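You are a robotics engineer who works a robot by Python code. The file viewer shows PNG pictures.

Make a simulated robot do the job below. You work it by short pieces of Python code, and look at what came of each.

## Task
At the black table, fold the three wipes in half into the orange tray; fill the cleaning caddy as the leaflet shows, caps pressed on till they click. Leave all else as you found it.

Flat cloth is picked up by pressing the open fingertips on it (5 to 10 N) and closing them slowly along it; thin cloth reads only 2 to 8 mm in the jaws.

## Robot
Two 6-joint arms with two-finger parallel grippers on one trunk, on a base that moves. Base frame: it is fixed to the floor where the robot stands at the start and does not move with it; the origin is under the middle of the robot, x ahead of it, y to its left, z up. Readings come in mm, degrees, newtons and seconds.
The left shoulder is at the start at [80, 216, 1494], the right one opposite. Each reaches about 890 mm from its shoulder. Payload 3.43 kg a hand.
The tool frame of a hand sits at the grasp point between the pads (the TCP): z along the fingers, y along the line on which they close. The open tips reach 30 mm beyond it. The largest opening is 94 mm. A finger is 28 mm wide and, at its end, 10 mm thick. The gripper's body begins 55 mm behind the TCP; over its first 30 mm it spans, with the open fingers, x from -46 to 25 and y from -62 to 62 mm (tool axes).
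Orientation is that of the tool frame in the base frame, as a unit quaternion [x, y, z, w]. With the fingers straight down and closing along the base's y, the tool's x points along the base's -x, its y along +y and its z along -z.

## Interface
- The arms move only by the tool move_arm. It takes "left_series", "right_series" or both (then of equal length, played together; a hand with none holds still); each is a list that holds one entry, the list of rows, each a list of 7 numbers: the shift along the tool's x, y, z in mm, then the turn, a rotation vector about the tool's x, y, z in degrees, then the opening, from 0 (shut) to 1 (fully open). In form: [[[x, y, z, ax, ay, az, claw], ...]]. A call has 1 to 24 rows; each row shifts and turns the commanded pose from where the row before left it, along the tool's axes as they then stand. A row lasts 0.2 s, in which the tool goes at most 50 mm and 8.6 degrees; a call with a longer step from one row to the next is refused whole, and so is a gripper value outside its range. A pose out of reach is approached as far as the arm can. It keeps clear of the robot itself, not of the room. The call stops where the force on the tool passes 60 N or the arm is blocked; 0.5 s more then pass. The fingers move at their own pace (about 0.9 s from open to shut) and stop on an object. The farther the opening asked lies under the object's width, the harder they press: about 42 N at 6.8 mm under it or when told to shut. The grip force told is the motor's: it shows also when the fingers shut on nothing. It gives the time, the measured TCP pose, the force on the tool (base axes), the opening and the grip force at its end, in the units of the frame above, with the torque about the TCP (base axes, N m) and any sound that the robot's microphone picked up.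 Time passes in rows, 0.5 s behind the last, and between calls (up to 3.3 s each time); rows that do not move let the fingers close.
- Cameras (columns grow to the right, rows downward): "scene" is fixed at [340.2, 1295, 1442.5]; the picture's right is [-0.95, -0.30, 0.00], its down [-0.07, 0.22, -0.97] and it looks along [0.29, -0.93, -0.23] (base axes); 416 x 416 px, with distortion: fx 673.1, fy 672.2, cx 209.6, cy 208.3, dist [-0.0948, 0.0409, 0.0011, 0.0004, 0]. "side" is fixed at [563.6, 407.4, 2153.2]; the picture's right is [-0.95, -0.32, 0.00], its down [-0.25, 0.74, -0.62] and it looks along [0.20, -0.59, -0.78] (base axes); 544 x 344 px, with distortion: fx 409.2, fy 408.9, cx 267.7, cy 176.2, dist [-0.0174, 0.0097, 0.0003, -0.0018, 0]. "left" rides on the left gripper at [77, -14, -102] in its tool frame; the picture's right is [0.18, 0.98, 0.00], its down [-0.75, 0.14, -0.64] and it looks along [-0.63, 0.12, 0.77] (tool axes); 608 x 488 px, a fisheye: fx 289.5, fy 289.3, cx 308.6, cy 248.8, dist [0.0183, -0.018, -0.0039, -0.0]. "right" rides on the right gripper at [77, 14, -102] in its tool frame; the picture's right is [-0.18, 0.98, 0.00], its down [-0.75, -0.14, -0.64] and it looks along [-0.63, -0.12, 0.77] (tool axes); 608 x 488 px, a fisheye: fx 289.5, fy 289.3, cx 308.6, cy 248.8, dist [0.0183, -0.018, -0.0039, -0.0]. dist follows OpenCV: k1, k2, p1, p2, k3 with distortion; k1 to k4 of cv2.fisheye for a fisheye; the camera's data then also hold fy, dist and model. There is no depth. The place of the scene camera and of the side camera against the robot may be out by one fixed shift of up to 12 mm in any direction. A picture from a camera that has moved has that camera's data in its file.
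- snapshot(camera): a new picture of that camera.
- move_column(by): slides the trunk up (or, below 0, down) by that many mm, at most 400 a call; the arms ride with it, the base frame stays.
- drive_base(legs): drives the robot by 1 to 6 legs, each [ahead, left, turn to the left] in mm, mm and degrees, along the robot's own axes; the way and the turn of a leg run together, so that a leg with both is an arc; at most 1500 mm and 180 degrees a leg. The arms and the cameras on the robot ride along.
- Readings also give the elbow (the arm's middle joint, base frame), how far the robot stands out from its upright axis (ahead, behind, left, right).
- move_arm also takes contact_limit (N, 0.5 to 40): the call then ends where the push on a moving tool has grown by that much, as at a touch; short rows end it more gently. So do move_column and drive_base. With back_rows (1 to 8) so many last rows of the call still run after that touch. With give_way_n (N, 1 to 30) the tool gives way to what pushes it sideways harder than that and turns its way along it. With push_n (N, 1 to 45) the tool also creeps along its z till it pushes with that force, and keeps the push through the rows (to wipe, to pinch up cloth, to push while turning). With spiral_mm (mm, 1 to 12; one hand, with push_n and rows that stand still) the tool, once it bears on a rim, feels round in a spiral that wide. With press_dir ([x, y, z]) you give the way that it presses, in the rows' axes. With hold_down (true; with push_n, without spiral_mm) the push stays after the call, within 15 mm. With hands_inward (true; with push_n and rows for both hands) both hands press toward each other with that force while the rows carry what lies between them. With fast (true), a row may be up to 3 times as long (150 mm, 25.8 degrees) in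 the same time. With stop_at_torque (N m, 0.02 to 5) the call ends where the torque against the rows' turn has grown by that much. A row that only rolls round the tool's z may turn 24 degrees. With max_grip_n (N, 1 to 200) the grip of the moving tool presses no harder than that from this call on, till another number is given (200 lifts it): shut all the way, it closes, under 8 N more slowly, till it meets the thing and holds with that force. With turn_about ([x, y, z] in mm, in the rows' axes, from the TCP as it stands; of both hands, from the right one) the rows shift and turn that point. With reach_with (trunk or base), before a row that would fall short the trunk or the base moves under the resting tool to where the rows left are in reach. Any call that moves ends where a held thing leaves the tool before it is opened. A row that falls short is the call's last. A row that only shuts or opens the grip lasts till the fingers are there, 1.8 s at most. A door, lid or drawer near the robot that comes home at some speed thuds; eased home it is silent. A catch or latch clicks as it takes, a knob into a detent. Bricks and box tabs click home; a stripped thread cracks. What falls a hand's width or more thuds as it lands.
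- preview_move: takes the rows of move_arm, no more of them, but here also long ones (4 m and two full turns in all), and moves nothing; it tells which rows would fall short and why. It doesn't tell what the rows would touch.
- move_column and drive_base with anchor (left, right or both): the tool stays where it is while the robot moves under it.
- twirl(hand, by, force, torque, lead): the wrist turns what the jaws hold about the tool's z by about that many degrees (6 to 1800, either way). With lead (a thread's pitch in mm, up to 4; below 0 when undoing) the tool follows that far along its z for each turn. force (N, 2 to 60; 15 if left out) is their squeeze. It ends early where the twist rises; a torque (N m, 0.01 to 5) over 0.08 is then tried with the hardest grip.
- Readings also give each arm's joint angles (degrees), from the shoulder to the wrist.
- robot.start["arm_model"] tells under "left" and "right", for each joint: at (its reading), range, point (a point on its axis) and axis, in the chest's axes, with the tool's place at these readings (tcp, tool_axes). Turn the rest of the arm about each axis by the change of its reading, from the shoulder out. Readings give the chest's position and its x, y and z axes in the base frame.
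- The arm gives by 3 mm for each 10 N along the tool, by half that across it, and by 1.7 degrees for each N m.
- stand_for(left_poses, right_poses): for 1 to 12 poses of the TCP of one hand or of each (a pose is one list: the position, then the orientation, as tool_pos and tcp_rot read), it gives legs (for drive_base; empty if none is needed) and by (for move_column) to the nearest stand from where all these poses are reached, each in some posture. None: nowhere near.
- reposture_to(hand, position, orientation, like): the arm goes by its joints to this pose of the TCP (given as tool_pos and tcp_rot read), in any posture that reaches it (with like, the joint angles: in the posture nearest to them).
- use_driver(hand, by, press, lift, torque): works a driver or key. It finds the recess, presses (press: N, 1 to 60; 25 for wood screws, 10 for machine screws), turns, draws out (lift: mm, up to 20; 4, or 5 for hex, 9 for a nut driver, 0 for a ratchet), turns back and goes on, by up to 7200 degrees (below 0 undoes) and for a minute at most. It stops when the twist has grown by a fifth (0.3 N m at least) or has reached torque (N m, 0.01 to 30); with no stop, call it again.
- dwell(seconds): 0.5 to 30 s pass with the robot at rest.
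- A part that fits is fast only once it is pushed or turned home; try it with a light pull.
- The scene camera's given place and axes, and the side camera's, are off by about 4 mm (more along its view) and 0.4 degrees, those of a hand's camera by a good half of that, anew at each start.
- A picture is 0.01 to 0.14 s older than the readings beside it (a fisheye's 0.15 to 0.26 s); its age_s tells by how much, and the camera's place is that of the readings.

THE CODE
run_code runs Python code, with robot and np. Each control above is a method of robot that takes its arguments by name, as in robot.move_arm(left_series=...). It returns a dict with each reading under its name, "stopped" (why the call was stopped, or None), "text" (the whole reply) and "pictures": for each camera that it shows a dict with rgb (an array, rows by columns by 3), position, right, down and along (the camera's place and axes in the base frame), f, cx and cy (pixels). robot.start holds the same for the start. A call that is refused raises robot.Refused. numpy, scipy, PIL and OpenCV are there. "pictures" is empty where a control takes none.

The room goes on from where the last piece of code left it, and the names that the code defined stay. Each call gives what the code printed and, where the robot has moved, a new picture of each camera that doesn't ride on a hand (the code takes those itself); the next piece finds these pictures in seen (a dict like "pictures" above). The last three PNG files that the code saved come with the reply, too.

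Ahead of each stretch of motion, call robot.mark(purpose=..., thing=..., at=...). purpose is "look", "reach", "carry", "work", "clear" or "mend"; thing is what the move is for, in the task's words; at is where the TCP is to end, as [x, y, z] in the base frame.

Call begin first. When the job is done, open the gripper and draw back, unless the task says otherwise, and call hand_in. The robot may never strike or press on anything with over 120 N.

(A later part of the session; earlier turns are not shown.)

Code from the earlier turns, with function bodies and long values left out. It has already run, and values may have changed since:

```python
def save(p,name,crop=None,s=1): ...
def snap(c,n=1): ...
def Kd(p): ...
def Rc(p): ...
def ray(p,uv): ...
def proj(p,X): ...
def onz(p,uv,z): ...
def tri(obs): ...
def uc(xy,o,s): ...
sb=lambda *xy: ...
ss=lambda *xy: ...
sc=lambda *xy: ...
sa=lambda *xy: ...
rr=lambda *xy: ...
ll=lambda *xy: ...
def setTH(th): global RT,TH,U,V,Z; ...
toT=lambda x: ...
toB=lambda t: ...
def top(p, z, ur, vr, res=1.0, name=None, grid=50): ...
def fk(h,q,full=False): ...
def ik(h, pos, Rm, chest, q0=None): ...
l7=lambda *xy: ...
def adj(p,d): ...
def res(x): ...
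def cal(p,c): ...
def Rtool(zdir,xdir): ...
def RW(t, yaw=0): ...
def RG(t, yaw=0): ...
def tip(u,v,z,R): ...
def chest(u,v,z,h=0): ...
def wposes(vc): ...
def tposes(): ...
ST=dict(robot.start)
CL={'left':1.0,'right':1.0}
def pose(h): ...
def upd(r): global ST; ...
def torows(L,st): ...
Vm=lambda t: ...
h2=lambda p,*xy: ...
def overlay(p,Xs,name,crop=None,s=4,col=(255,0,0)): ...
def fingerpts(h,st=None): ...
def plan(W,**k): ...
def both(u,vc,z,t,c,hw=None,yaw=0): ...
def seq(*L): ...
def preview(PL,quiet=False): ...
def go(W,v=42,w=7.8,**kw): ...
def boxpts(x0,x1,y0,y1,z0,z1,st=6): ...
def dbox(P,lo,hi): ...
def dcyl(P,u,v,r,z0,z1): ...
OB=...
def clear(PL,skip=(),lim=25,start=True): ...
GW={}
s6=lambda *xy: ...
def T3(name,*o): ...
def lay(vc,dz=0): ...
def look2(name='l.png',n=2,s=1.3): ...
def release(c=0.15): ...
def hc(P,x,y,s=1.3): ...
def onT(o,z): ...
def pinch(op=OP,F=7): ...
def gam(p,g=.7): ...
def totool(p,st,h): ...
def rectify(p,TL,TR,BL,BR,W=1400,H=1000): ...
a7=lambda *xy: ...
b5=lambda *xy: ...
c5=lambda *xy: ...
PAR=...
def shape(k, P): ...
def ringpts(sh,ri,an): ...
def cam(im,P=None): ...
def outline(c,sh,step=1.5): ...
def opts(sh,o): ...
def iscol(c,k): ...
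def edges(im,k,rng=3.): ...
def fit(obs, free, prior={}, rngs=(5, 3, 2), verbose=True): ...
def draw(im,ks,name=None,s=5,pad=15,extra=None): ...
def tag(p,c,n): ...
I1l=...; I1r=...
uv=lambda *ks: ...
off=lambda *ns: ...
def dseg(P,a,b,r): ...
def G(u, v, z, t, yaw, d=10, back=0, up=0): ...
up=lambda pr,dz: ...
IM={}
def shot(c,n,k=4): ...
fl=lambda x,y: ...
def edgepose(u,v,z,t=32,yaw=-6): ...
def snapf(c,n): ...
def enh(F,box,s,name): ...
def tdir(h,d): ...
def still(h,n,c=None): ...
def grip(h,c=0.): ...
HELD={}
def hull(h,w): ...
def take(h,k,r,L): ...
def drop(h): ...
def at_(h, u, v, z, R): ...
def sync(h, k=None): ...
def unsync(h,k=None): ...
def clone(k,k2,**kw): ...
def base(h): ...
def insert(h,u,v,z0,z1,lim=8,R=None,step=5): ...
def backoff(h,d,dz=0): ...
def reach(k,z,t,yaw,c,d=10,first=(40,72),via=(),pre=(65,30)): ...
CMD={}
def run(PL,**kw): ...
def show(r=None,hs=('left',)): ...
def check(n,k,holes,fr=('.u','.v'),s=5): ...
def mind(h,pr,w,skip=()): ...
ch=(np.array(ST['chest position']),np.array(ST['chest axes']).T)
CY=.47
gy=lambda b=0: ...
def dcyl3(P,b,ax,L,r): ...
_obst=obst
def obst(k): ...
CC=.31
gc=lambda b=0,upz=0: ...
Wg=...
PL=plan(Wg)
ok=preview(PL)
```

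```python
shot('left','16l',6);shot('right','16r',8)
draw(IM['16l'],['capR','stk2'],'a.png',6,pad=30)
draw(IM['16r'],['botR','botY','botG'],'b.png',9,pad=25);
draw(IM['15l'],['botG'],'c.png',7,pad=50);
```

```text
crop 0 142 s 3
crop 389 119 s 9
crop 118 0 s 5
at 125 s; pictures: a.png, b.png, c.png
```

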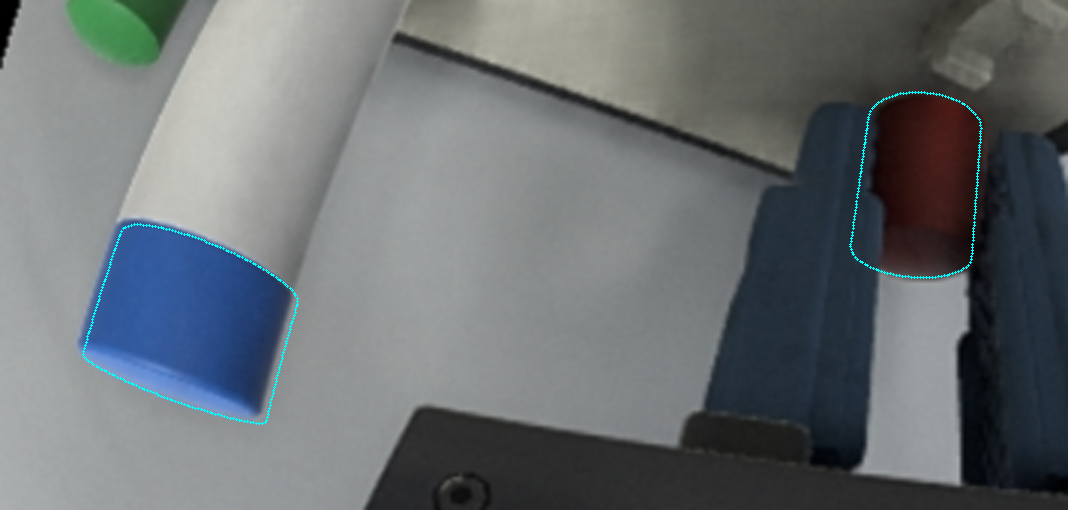

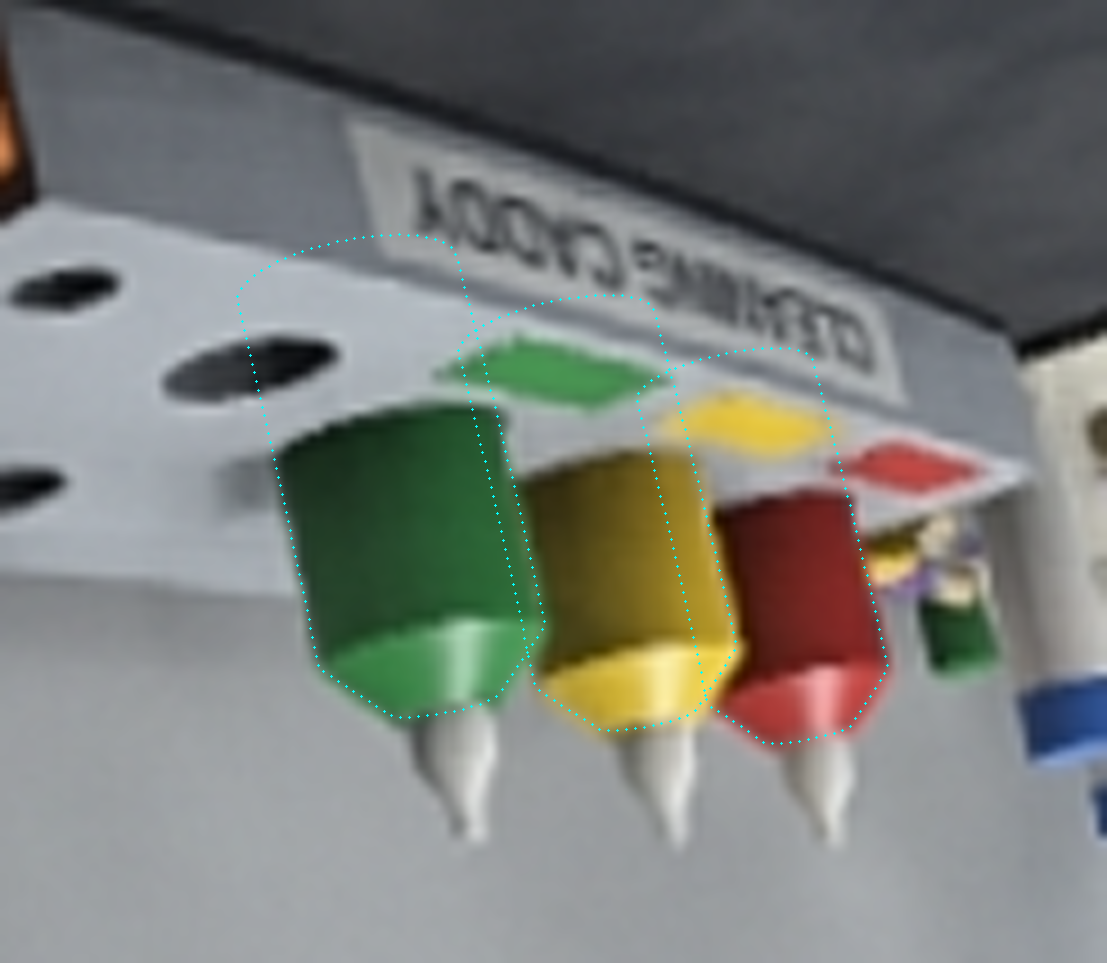

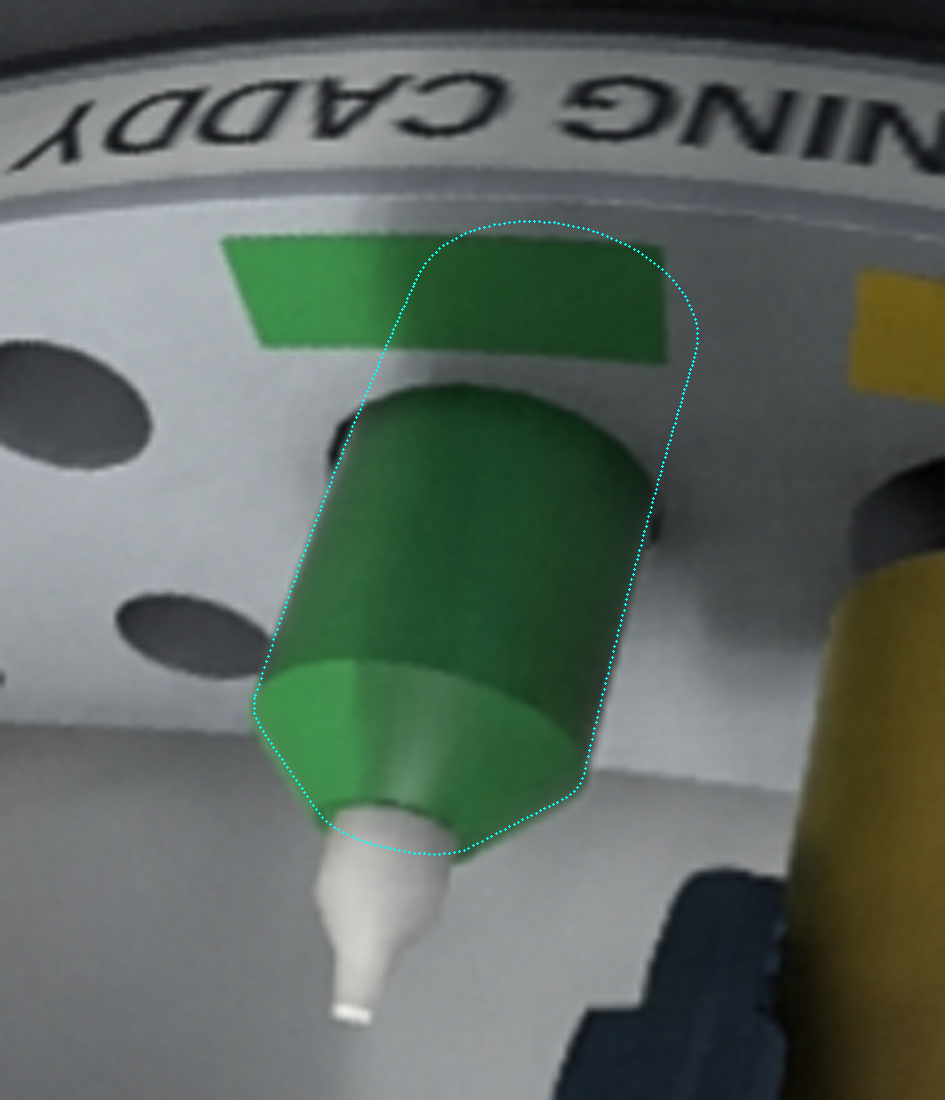

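```python
for k in['botR','botY','botG']:PAR[k+'.dz']=0.
x=T3('G tip',(cam(IM['15l']),uc((352,1017),(118,0),5)),(cam(IM['16r']),uc((473,841),(389,119),9)));ZN=x[2]
take('left','capR',10.2,25.4);HELD['left']['b'][1]=-0.7
for k in['botR','botY','botG']:OB[k]=(lambda k:lambda P:np.minimum(np.minimum(dcyl(P,PAR[k+'.u'],PAR[k+'.v'],18.3,785,848),dcyl(P,PAR[k+'.u'],PAR[k+'.v'],14,785,853)),dcyl(P,PAR[k+'.u'],PAR[k+'.v'],10.3,785,882)))(k)
R3=RG(30,0);hu,hv=PAR['hR.u'],PAR['hR.v']
Wc={'left':[at_('left',1019,337,812,RG(30,25))+(0.,),at_('left',990,310,865,RG(30,22))+(0.,),at_('left',968,200,897,RG(30,12))+(0.,),at_('left',970,20,900,RG(30,2))+(0.,),at_('left',hu,hv,ZN+8,R3)+(0.,)]}
clear(plan(Wc),lim=20,skip=('mat','table'))
assert 876<ZN<884
robot.mark(purpose='carry',thing='red cap',at=at_('left',hu,hv,857,R3)[0].tolist())
go(Wc)
```

```text
G tip [ 971.2 -165.3  876.8] [0.1 0.1]
in hand: base [ 8.3 -1.6 38.7] axis [-0.5  0.  -0.9]
clearance {('left', 'rests'): (5.2, 0.3), ('left', 'botR'): (2.8, 13.0)}
t 127.6 stopped: None
  left tcpT [960.  -40.3 923.5] zdir [0.505, -0.001, -0.863] F [-1.2  1.6  1.5] w 19.6 g 42.3 q [-4.6, 17.0, 0.0, 113.1, -2.1, -99.9, 3.5]
  err left [0.6 0.3 1. ] 0.37
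at 128 s; pictures: scene, side
```

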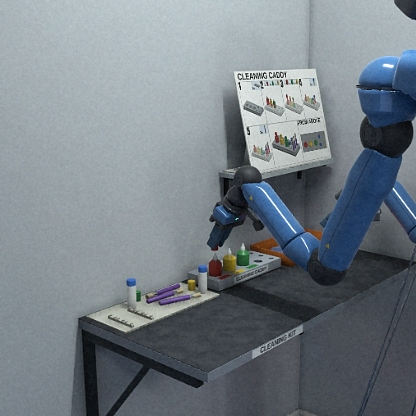

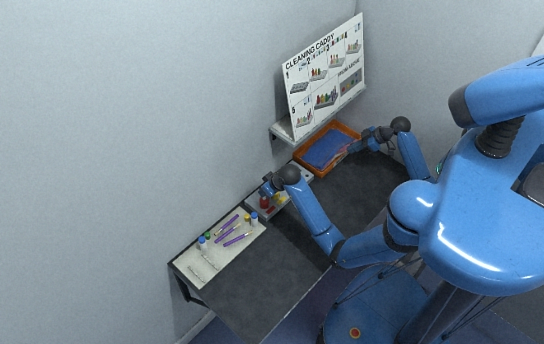

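```python
def axispts(k,zs): b,ax,_,_=shape(k,PAR);return toB(np.array([b+ax*z for z in zs]))
shot('left','17l',8);shot('right','17r',8);sync('left')
ex=np.vstack([axispts(k,[72,80,ZN-785]) for k in['botR','botY','botG']]+[axispts('capR',[0])])
draw(IM['17l'],['capR','botR','botY','stk1'],'a.png',6,extra=ex);draw(IM['17r'],['capR','botR','botY','botG'],'b.png',10,extra=ex);
```

```text
crop 171 25 s 4
crop 400 130 s 9
at 128 s; pictures: a.png, b.png
```

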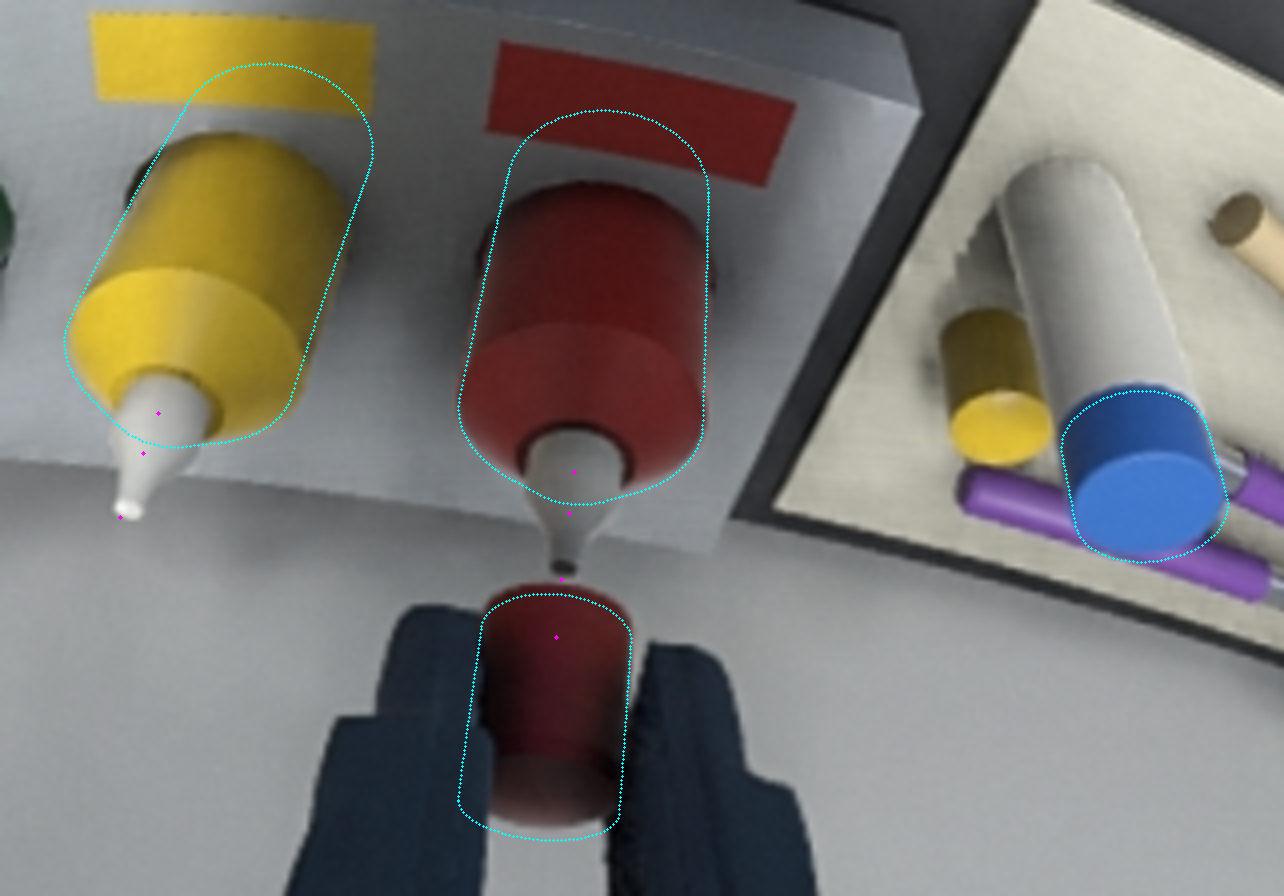

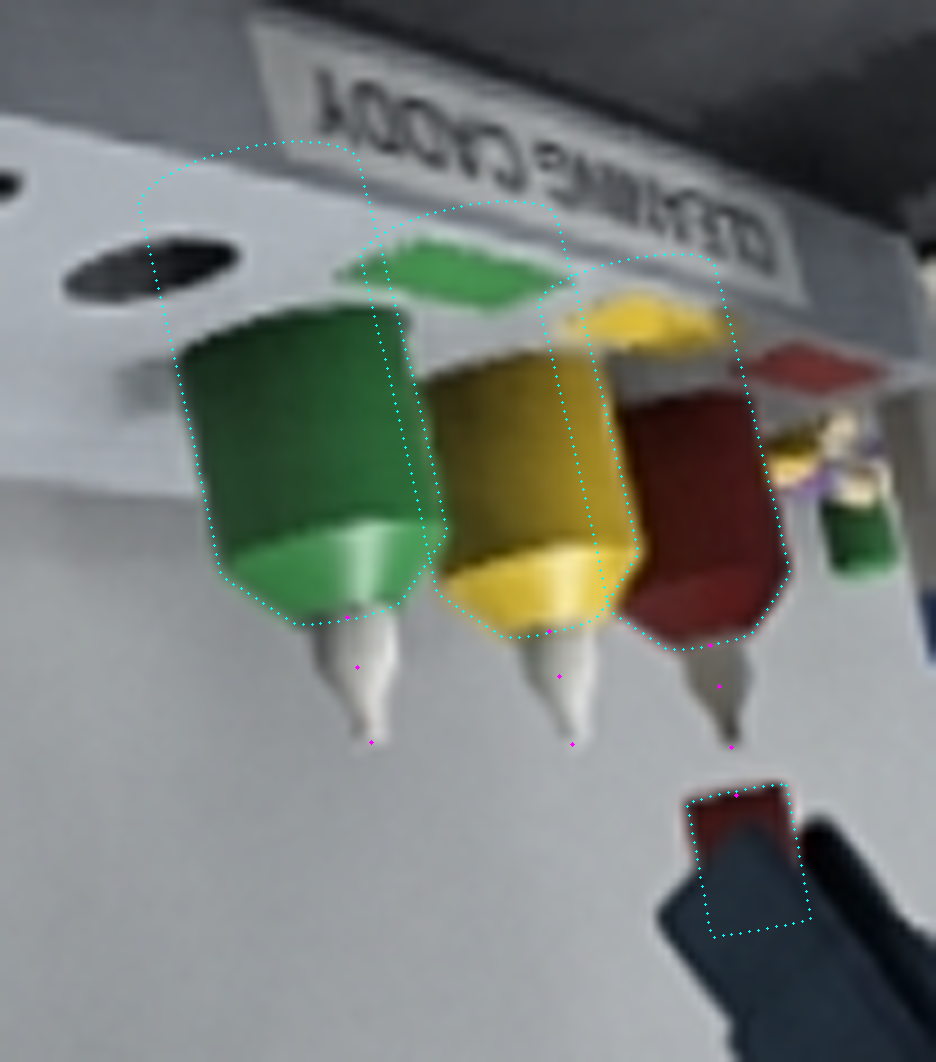

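```python
b=base('left');print(b)
robot.mark(purpose='work',thing='red cap',at=at_('left',hu,hv,857,R3)[0].tolist())
insert('left',b[0]-.9,b[1]-.3,880,855,lim=7,step=4)
shot('left','18l',4);shot('right','18r',4);sync('left')
draw(IM['18l'],['capR','botR'],'a.png',5,pad=30);draw(IM['18r'],['capR','botR','botY'],'b.png',10);
```

```text
[972.3 -41.1 885.9]
t 130.2 stopped: stopped in row 8 (left hand): the force on the tool changed by as much as was asked; the commanded pose now lies on the row's line, as far along as the tool got
  left tcpT [958.6 -41.  897.1] zdir [0.511, 0.0, -0.859] F [-0.8  1.5  3.2] w 19.6 g 41.8 q [-4.7, 14.4, 0.0, 111.2, -2.2, -94.9, 3.8]
  > stopped in row 8 (left hand): the force on the tool changed by as much as was asked; the commanded pose now lies on the row's line, as far along as the tool got
  err left [-0.5 -0.3  4.5] 0.47
base [971.3 -41.7 859.6]
crop 249 42 s 4
crop 424 136 s 10
at 130 s; pictures: scene, side, a.png, b.png
```

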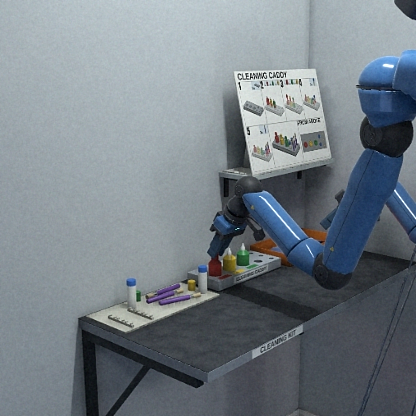

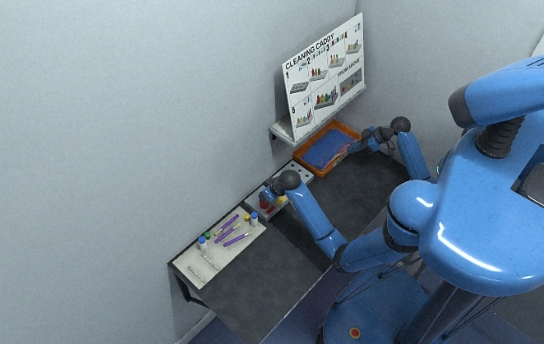

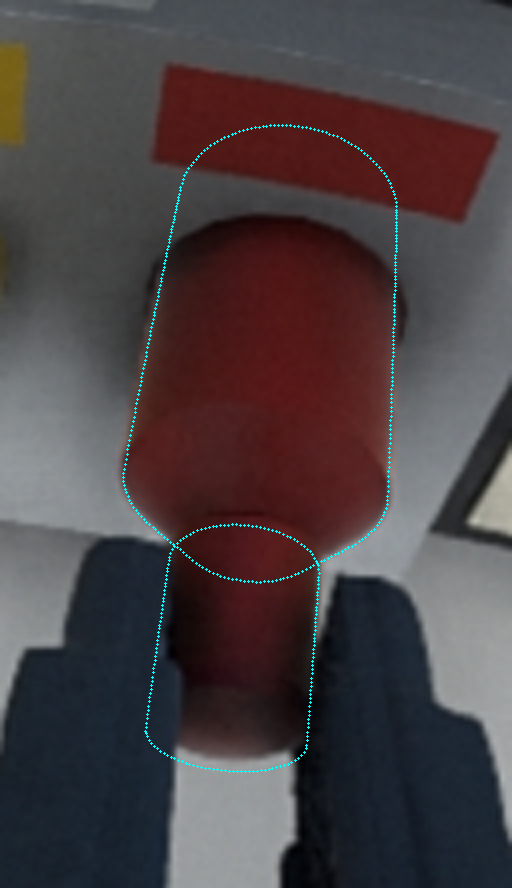

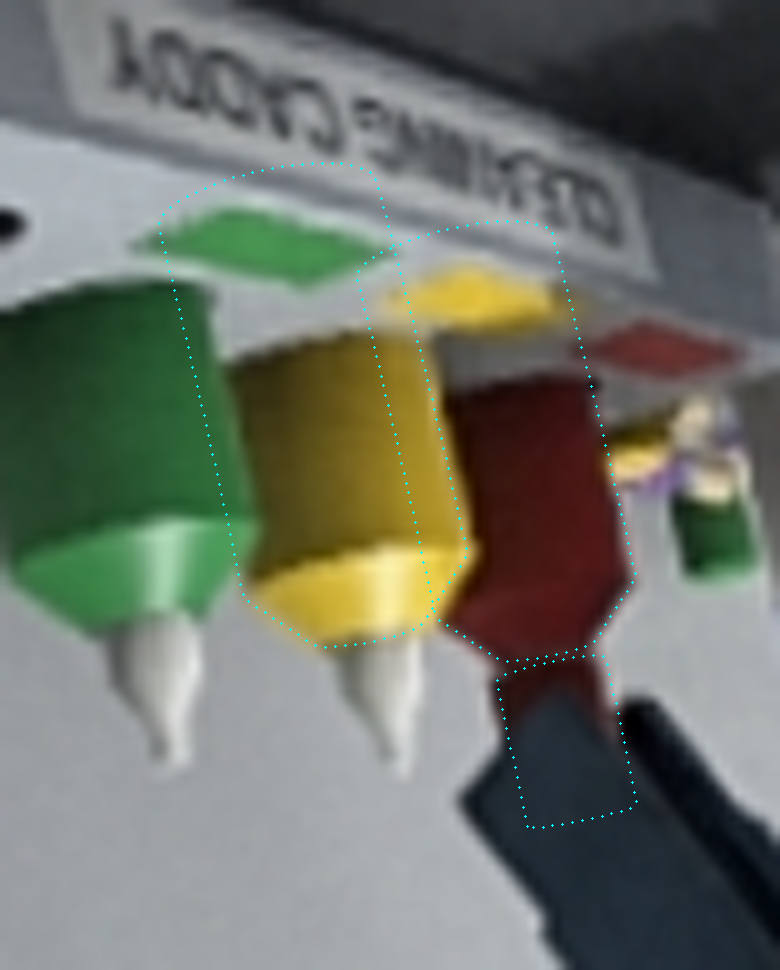

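```python
CMD.pop('left',None)
r=upd(robot.move_arm(**still('left',5),push_n=20,press_dir=tdir('left',[0,0,-1])));print(base('left'));print(r['text'][-400:])
shot('left','19l',4);shot('right','19r',4);sync('left')
draw(IM['19l'],['capR','botR'],'a.png',5,pad=30);draw(IM['19r'],['capR','botR','botY'],'b.png',10);
```

```text
t 131.4 stopped: None
  left tcpT [957.9 -41.  895.4] zdir [0.518, 0.004, -0.855] F [ 0.7  2.3 20.3] w 19.6 g 41.8 q [-4.8, 14.1, 0.0, 111.0, -2.4, -94.0, 3.7]
  > heard: snap
[970.8 -41.6 858. ]
 130.3, 35.2, -93.8, -39.7]
right_elbow: [237.0, -599.0, 896.0]
left joints allow a turn about the tool's z of: [170.0, -160.0]
trunk travel left (down, up): [-592.0, 248.0]
robot x, y, heading: [241.3, -359.1, -24.3]
stands out: [620.0, 380.0, 370.0, 360.0]
chest position: [240.0, -359.5, 1260.0]
chest axes: [[0.9109, -0.4127, 0.0021], [0.4127, 0.9109, 0.0005], [-0.0021, 0.0004, 1.0]]
heard: snap
crop 248 43 s 4
crop 423 136 s 10
at 131 s; pictures: scene, side, a.png, b.png
```

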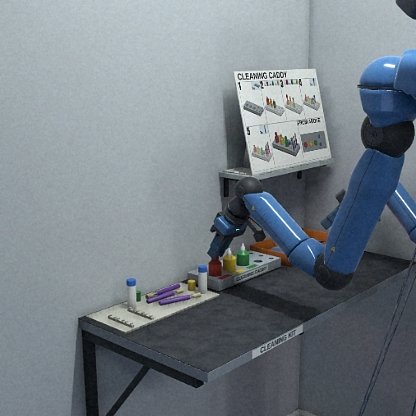

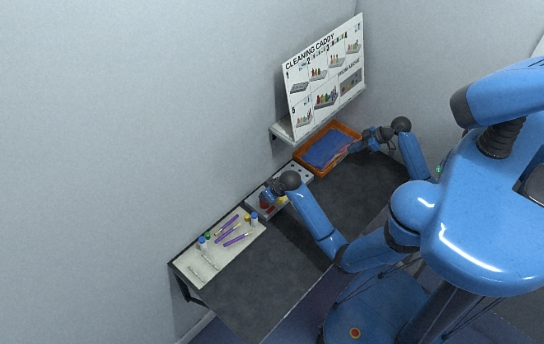

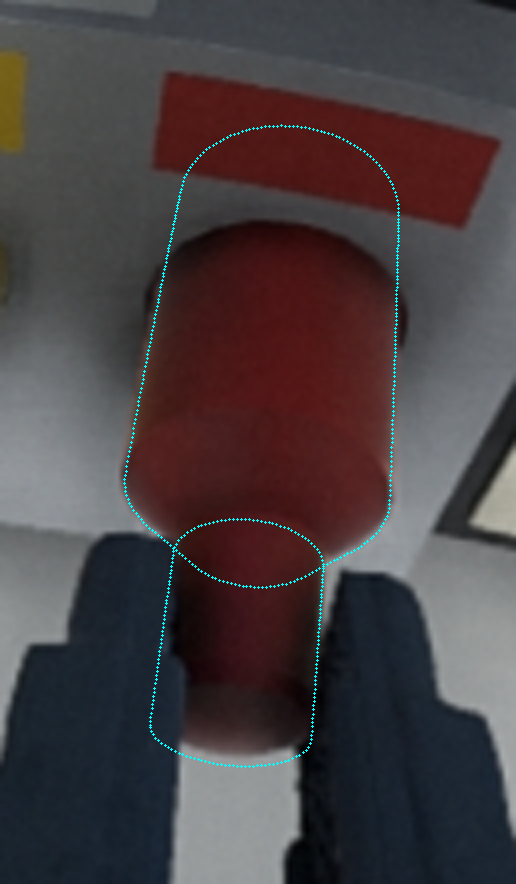

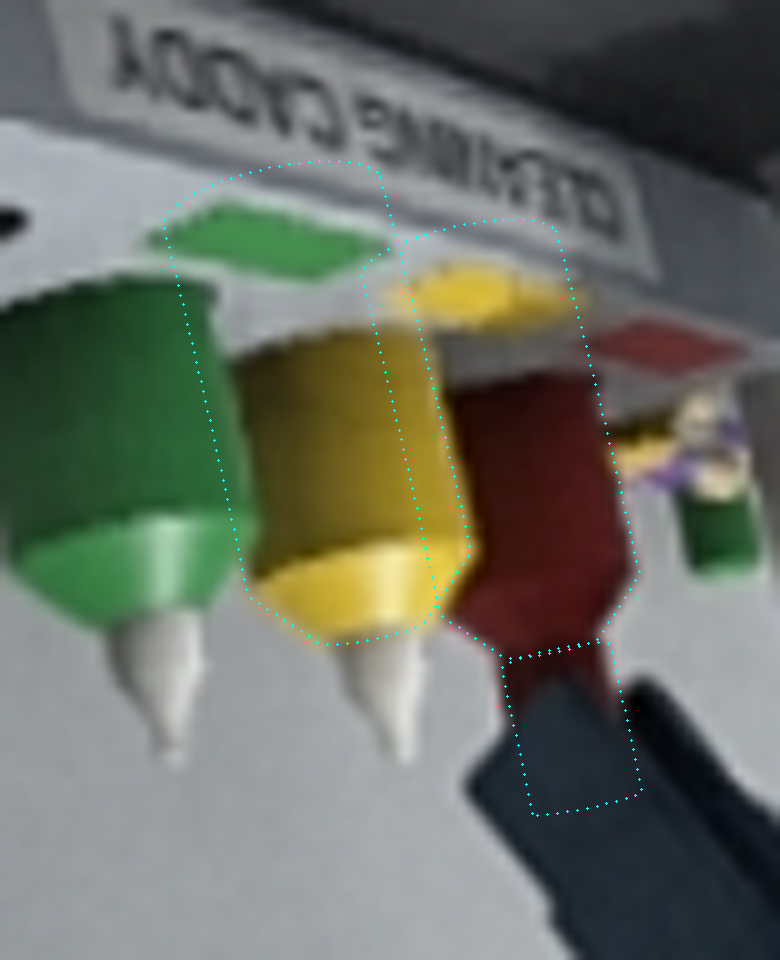

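```python
def rel(h,d,n=2,c=None,**kw):
    t=np.array(tdir(h,d))/n;CMD.pop(h,None)
    return upd(robot.move_arm(**{h+'_series':[[[*map(float,t),0,0,0,CL[h] if c is None else c]]*n]},**kw))
zhome=base('left')[2]
rel('left',[0,0,12],3);print(base('left'))
```

```text
t 132.4 stopped: None
  left tcpT [959.6 -40.6 897.5] zdir [0.5, -0.0, -0.866] F [-0.6  1.6  0.8] w 19.6 g 42.4 q [-4.6, 14.9, 0.0, 110.9, -2.1, -95.8, 3.8]
[971.8 -41.4 859.8]
at 132 s; pictures: scene, side
```

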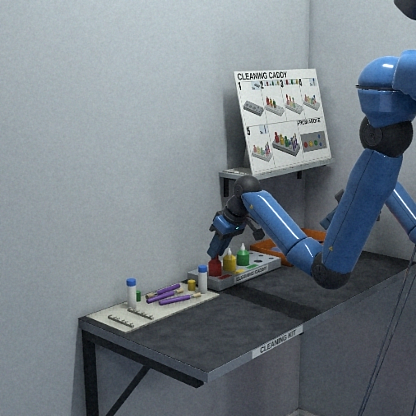

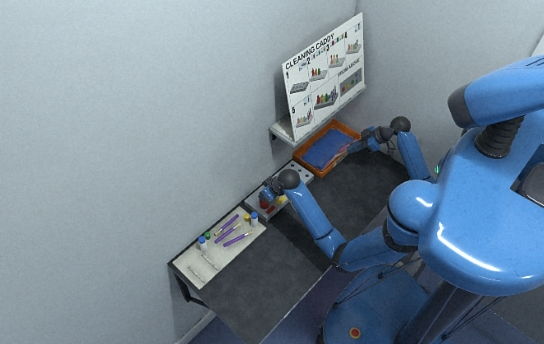

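```python
shot('right','20r',4);sync('left')
draw(IM['20r'],['capR','botR','botY'],'b.png',10);
```

```text
crop 424 136 s 10
at 132 s; pictures: b.png
```

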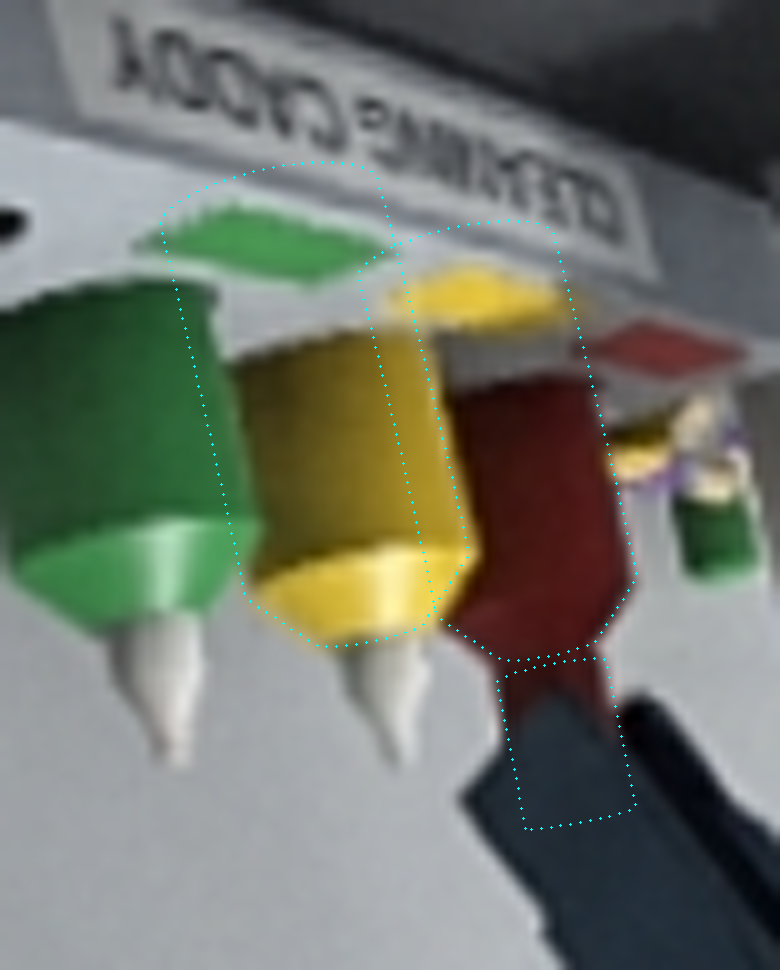

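```python
def botdz(n,k):
    clone(k,k+'t');IM[n]['mask']={k+'t':lambda X,px:X[:,2]>835}
    fit([(IM[n],[k+'t'])],[k+'t.u',k+'t.dz'],rngs=(2.5,2),verbose=False);return round(PAR[k+'t.u'],1),round(PAR[k+'t.dz'],1)
for n in['17r','18r','19r','20r']:print(n,botdz(n,'botR'))
gG=lambda b=0,upz=0:G(PAR['capG.u'],PAR['capG.v'],804,31,29,8,back=b,up=upz)
print(PAR['capG.u'],PAR['capG.v'])
clone('capG','capGt');fit([(IM[n],['capGt']) for n in['1l','1r'] if n in IM]+[(I1l,['capGt']),(I1r,['capGt']),(IM['13l'],['capGt']),(IM['16l'],['capGt'])],uv('capGt'))
for b,z in[(0,0),(10,3),(20,8),(40,20),(60,30)]:print(b,z,mind('left',gG(b,z),29,skip=('capG','mat','table')))
```

```text
17r (970.9, -0.3)
18r (972.3, 0.5)
19r (972.3, -0.2)
20r (972.4, 1.5)
1036.3 199.6
1l:capGt(n41,0.29) 1r:capGt(n45,0.14) 13l:capGt(n36,0.81) 16l:capGt(n107,0.16)
{'capGt.u': 1036.39, 'capGt.v': 199.14}
0 0 (5.7, 'wall')
10 3 (7.5, 'brC')
20 8 (8.8, 'stk2')
40 20 (13.6, 'stk2')
60 30 (28.2, 'stk2')
at 132 s; pictures: none, as the robot has not moved
```

```python
PAR['capG.u'],PAR['capG.v']=1036.4,199.2
def setdown(h,dz,c):
    t=tdir(h,[0,0,-dz]);r=upd(robot.move_arm(**{h+'_series':[[[*t,0,0,0,CL[h]],[0,0,0,0,0,0,c]]]}));CL[h]=c;return r
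def capped(k,bk):
    HELD.pop('left');GW['left']=0;PAR.update({k+'.u':PAR[bk+'.u'],k+'.v':PAR[bk+'.v'],k+'.dz':72.,k+'.a':0.,k+'.b':0.})
    OB[bk]=(lambda k:lambda P:np.minimum(np.minimum(dcyl(P,PAR[k+'.u'],PAR[k+'.v'],18.3,785,848),dcyl(P,PAR[k+'.u'],PAR[k+'.v'],14,785,853)),dcyl(P,PAR[k+'.u'],PAR[k+'.v'],10.3,785,884)))(bk)
capped('capR','botR');CL['left']=CC
Wg={'left':[backoff('left',30,4)+(CC,),(toB([945,-5,945]),RG(30,5),CC),(toB([965,100,915]),RG(31,20),CC),gG(50,22)+(CC,),gG(25,10)+(CC,),gG(12,4)+(CC,)]}
PL=plan(Wg,v=36);clear(PL,lim=20);ok=preview(PL);CL['left']=0
if ok:
    robot.mark(purpose='clear',thing='red cap',at=Wg['left'][0][0].tolist())
    setdown('left',1.5,CC)
    robot.mark(purpose='reach',thing='green cap',at=gG()[0].tolist())
    go(Wg,v=36)
```

```text
clearance {('left', 'botR'): (3.6, 0.3), ('left', 'stk2'): (8.9, 10.7), ('left', 'wall'): (11.0, 11.0), ('left', 'capG'): (4.5, 11.0), ('left', 'brC'): (8.8, 11.0), ('left', 'brB'): (18.8, 11.0), ('left', 'mat'): (19.5, 11.0)}
11 rows; every row is in reach
t 133.2 stopped: None
  left tcpT [959.4 -40.6 896.6] zdir [0.5, -0.0, -0.866] F [-0.2  0.1  0.8] w 29.4 g 0.1 q [-4.6, 14.8, 0.0, 110.8, -2.1, -95.6, 3.8]
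t 136.0 stopped: None
  left tcpT [1020.6  190.9  836.8] zdir [0.453, 0.249, -0.856] F [-1.2  2.3  1.6] w 29.4 g 0.1 q [17.0, 25.2, 0.0, 83.1, -6.0, -77.8, 11.5]
  err left [-0.5  0.2 -0.3] 0.18
at 136 s; pictures: scene, side
```

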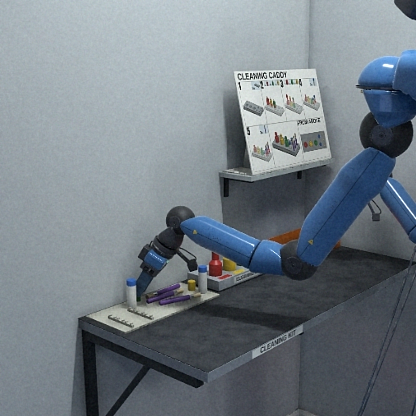

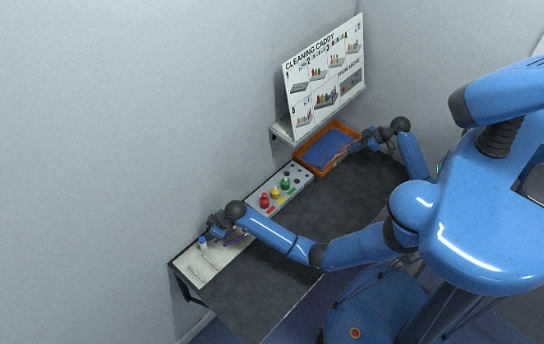

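```python
shot('left','21l',6);ks=['capG','stk2','brB','brC','brA']
draw(IM['21l'],ks,'a.png',5);clone('capG','capGt');fit([(IM['21l'],['capGt'])],uv('capGt'))
save(IM['21l'],'l.png',s=2)
```

```text
crop 41 0 s 3
21l:capGt(n75,0.30)
{'capGt.u': 1036.51, 'capGt.v': 198.07}
at 136 s; pictures: a.png, l.png
```

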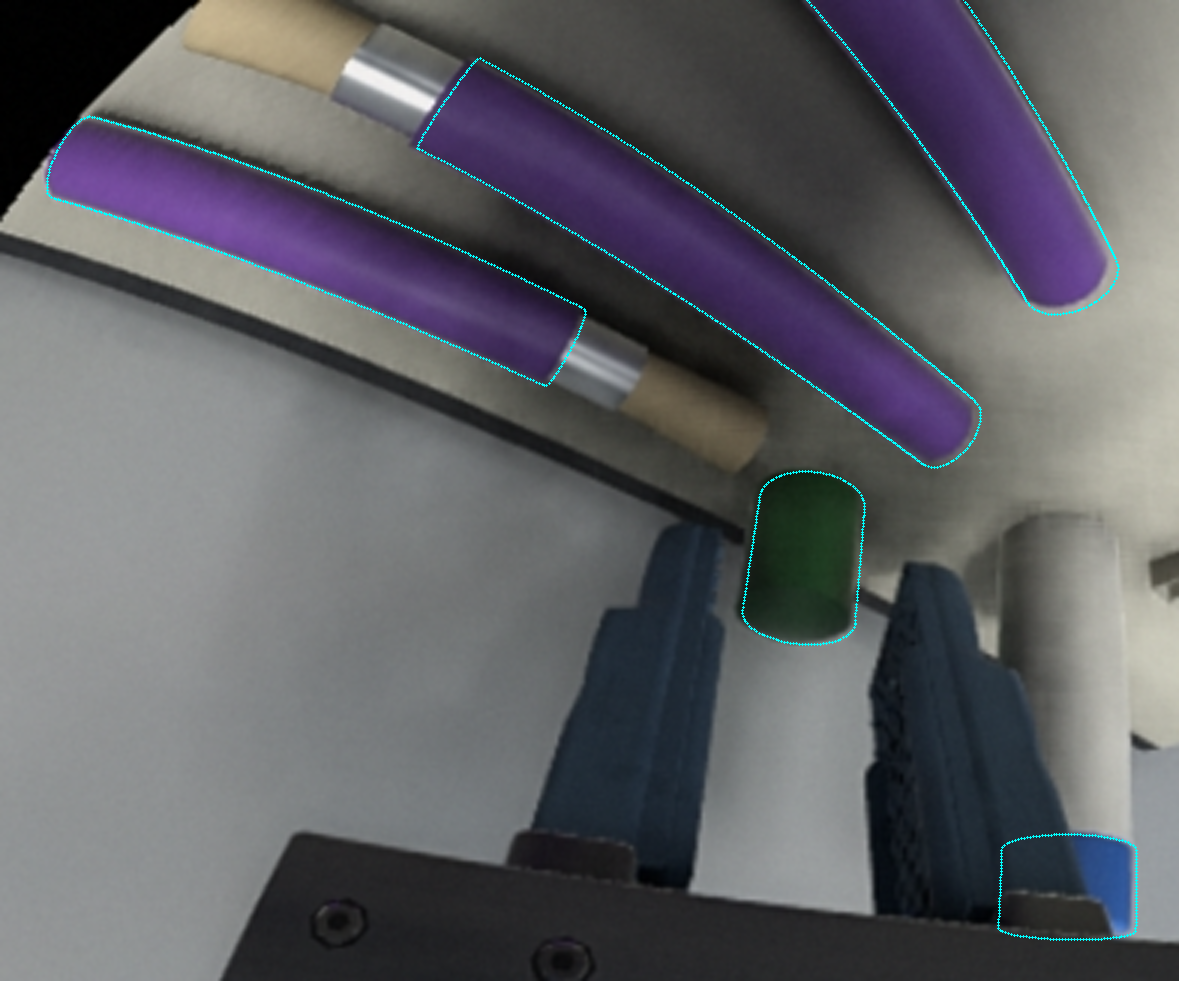

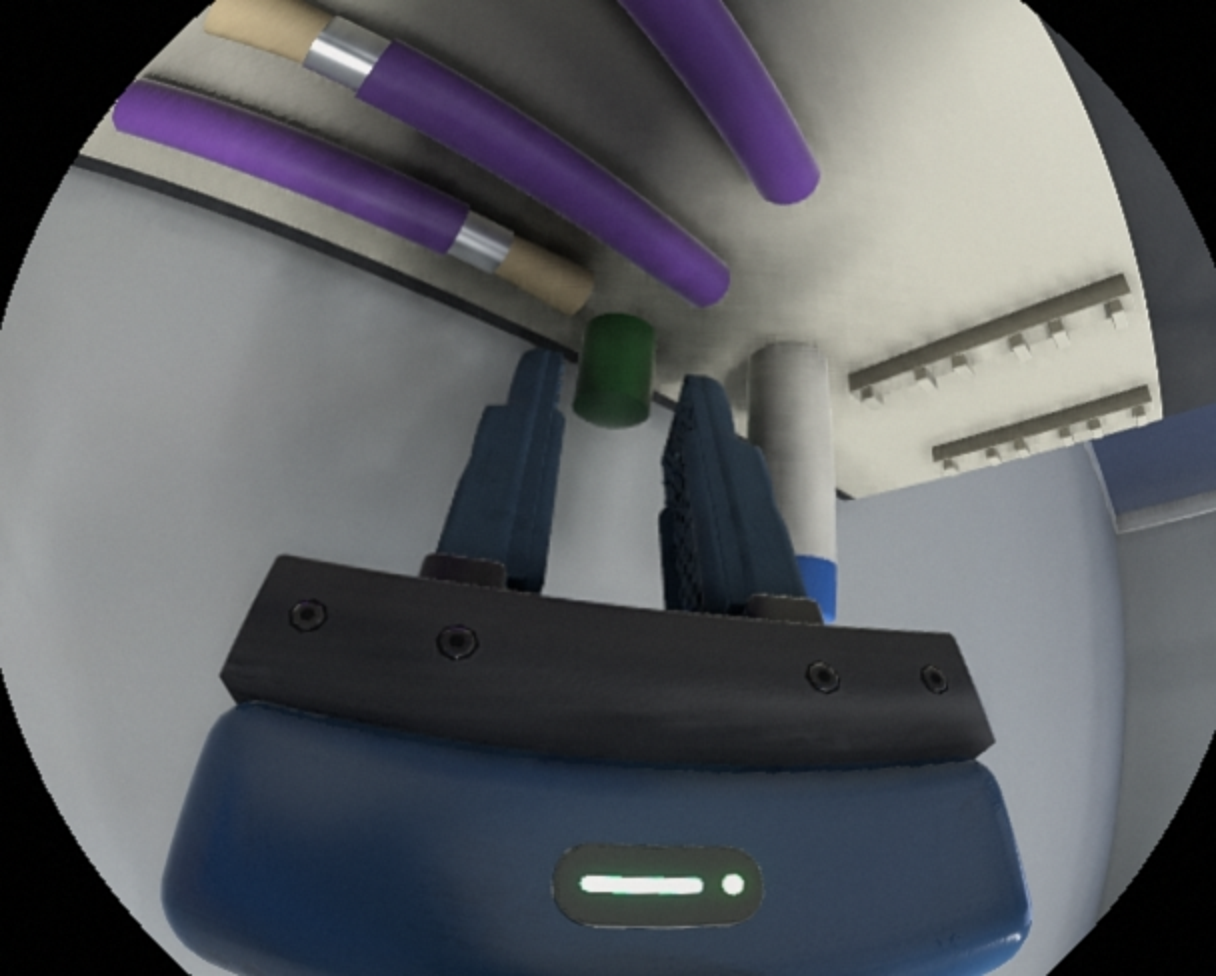

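```python
PAR['capG.u'],PAR['capG.v']=1036.4,198.6
go({'left':[gG()+(CC,)]},v=8);grip('left');GW['left']=20.3
assert 18.5<ST['left_grip_width']<21.5
take('left','capG',10.2,25.4);HELD['left']['b'][1]=-0.7
R3=RG(31,0);hu,hv=971.3,-165.4
Wc={'left':[at_('left',1031,195,812,RG(31,29))+(0.,),at_('left',1000,160,865,RG(31,24))+(0.,),at_('left',965,50,897,RG(31,12))+(0.,),at_('left',950,-100,899,RG(31,2))+(0.,),at_('left',hu,hv,ZN+8,R3)+(0.,)]}
clear(plan(Wc),lim=25,skip=('mat','table'));preview(plan(Wc))
```

```text
t 136.8 stopped: None
  left tcpT [1027.1  193.   822.8] zdir [0.453, 0.249, -0.856] F [-0.2  0.8  1.9] w 29.4 g 0.1 q [17.0, 25.9, 0.0, 79.4, -6.1, -74.8, 11.7]
  err left [ 0.7 -0.1 -0.1] 0.18
t 137.6 stopped: None
  left tcpT [1027.2  192.9  822.5] zdir [0.453, 0.249, -0.856] F [-0.7  0.5  1.9] w 19.6 g 42.3 q [17.0, 25.9, 0.0, 79.4, -6.1, -74.7, 11.7]
in hand: base [10.1  0.6 37.7] axis [-0.5 -0.  -0.9]
clearance {('left', 'wall'): (7.0, 0.0), ('left', 'stk2'): (13.7, 1.0), ('left', 'brB'): (16.7, 0.0), ('left', 'brC'): (5.7, 0.0), ('left', 'botR'): (14.6, 8.0), ('left', 'botY'): (15.5, 10.0), ('left', 'shelf'): (7.0, 12.0), ('left', 'botG'): (2.8, 12.0)}
12 rows; every row is in reach
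at 138 s; pictures: scene, side
```

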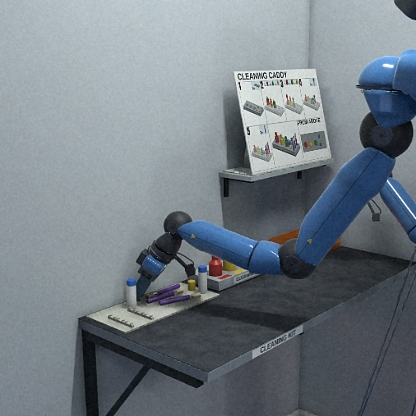

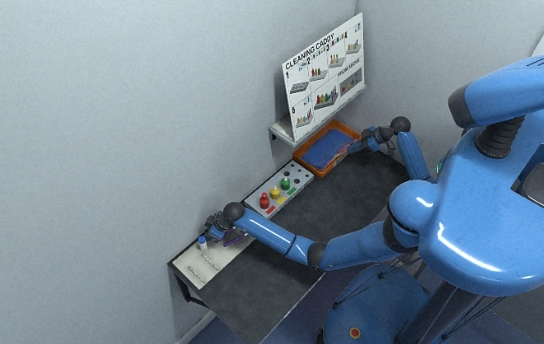

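```python
R3=RG(31,-22)
Wc={'left':[at_('left',1031,195,812,RG(31,29))+(0.,),at_('left',1000,160,865,RG(31,22))+(0.,),at_('left',965,50,897,RG(31,4))+(0.,),at_('left',950,-100,898,RG(31,-17))+(0.,),at_('left',hu,hv,ZN+8,R3)+(0.,)]}
clear(plan(Wc),lim=25,skip=('mat','table'));print(mind('left',at_('left',hu,hv,857,R3),20,skip=('botG',)))
robot.mark(purpose='carry',thing='green cap',at=at_('left',hu,hv,857,R3)[0].tolist())
go(Wc)
```

```text
clearance {('left', 'wall'): (7.0, 0.0), ('left', 'stk2'): (13.7, 1.0), ('left', 'brB'): (16.7, 0.0), ('left', 'brC'): (5.7, 0.0), ('left', 'botR'): (13.8, 8.0), ('left', 'botY'): (14.6, 10.0), ('left', 'botG'): (2.8, 12.0), ('left', 'shelf'): (8.9, 12.0)}
(21.5, 'botY')
t 140.5 stopped: None
  left tcpT [ 960.5 -161.2  922.6] zdir [0.476, -0.193, -0.858] F [0.2 1.  2.4] w 19.6 g 41.9 q [-15.5, 19.6, 0.0, 108.8, 3.6, -97.6, -5.8]
  err left [-1.  -0.5  0.3] 0.41
at 140 s; pictures: scene, side
```

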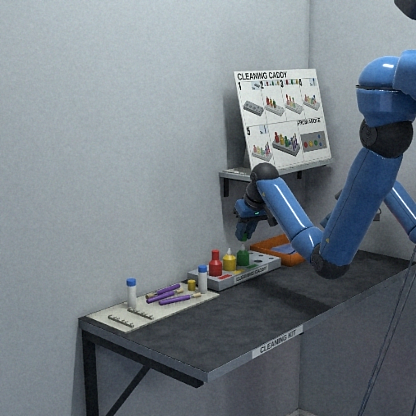

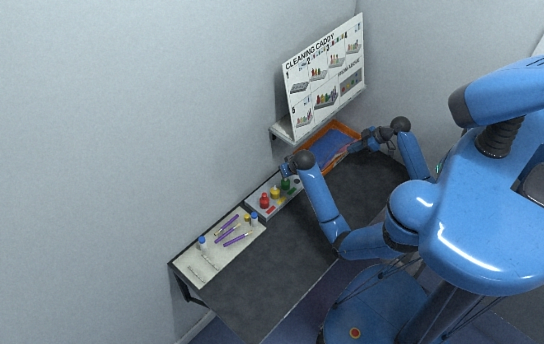

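```python
def capcheck(n,ck,bk):
    shot('left',n+'l',8);shot('right',n+'r',8);sync('left');print(base('left'))
    ex=np.vstack([axispts(bk,[80,ZN-785]),axispts(ck,[0])])
    draw(IM[n+'l'],[ck,bk],'a.png',6,extra=ex);draw(IM[n+'r'],[ck,bk],'b.png',10,extra=ex)
capcheck('22','capG','botG')
```

```text
[ 970.2 -165.8  885.1]
crop 269 36 s 5
crop 400 130 s 9
at 140 s; pictures: a.png, b.png
```

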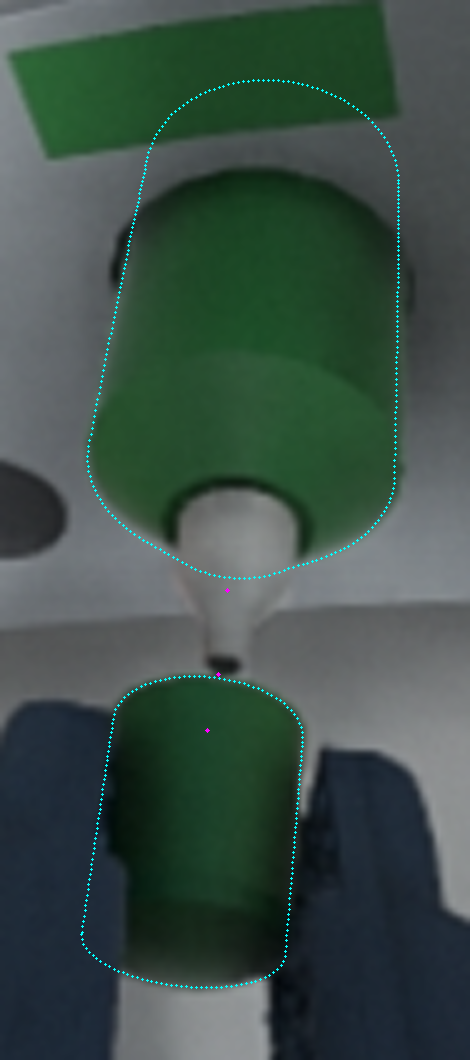

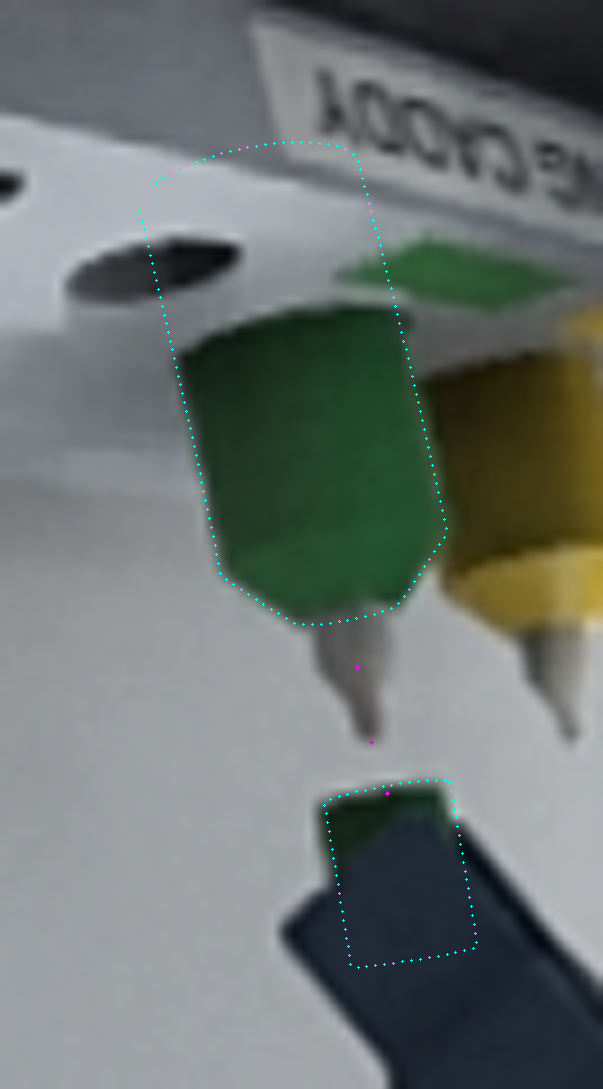

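```python
def presscap(du,dv,F=20):
    b=base('left');r=insert('left',b[0]+du,b[1]+dv,880,860,lim=7,step=5)
    assert base('left')[2]<863.5,'stuck high'
    CMD.pop('left',None)
    r=upd(robot.move_arm(**still('left',5),push_n=F,press_dir=tdir('left',[0,0,-1])));print('pressed',base('left'))
    return 'snap' in r['text'] or 'click' in r['text']
robot.mark(purpose='work',thing='green cap',at=at_('left',hu,hv,857,R3)[0].tolist())
ok=presscap(.6,1.1)
shot('right','23r',4)
if ok:
    rel('left',[0,0,13],3);print(base('left'))
```

```text
t 142.0 stopped: None
  left tcpT [ 961.5 -159.3  896.7] zdir [0.474, -0.193, -0.859] F [-0.8  1.1  1. ] w 19.6 g 41.5 q [-15.2, 17.6, 0.0, 106.4, 3.7, -93.4, -6.3]
  err left [ 0.4  0.8 -0.8] 0.14
base [ 971.1 -163.9  859.1]
t 143.1 stopped: None
  left tcpT [ 960.4 -159.7  893.3] zdir [0.488, -0.194, -0.851] F [-1.4  1.8 18.7] w 19.6 g 42.3 q [-15.3, 16.9, 0.0, 106.3, 3.6, -91.8, -6.4]
  > heard: snap
pressed [ 970.6 -164.4  855.9]
t 144.2 stopped: None
  left tcpT [ 961.6 -159.7  896.8] zdir [0.476, -0.195, -0.857] F [-0.7  0.2  0.4] w 19.6 g 42.2 q [-15.2, 17.6, 0.0, 106.5, 3.8, -93.2, -6.2]
[ 971.3 -164.4  859.3]
at 144 s; pictures: scene, side
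```

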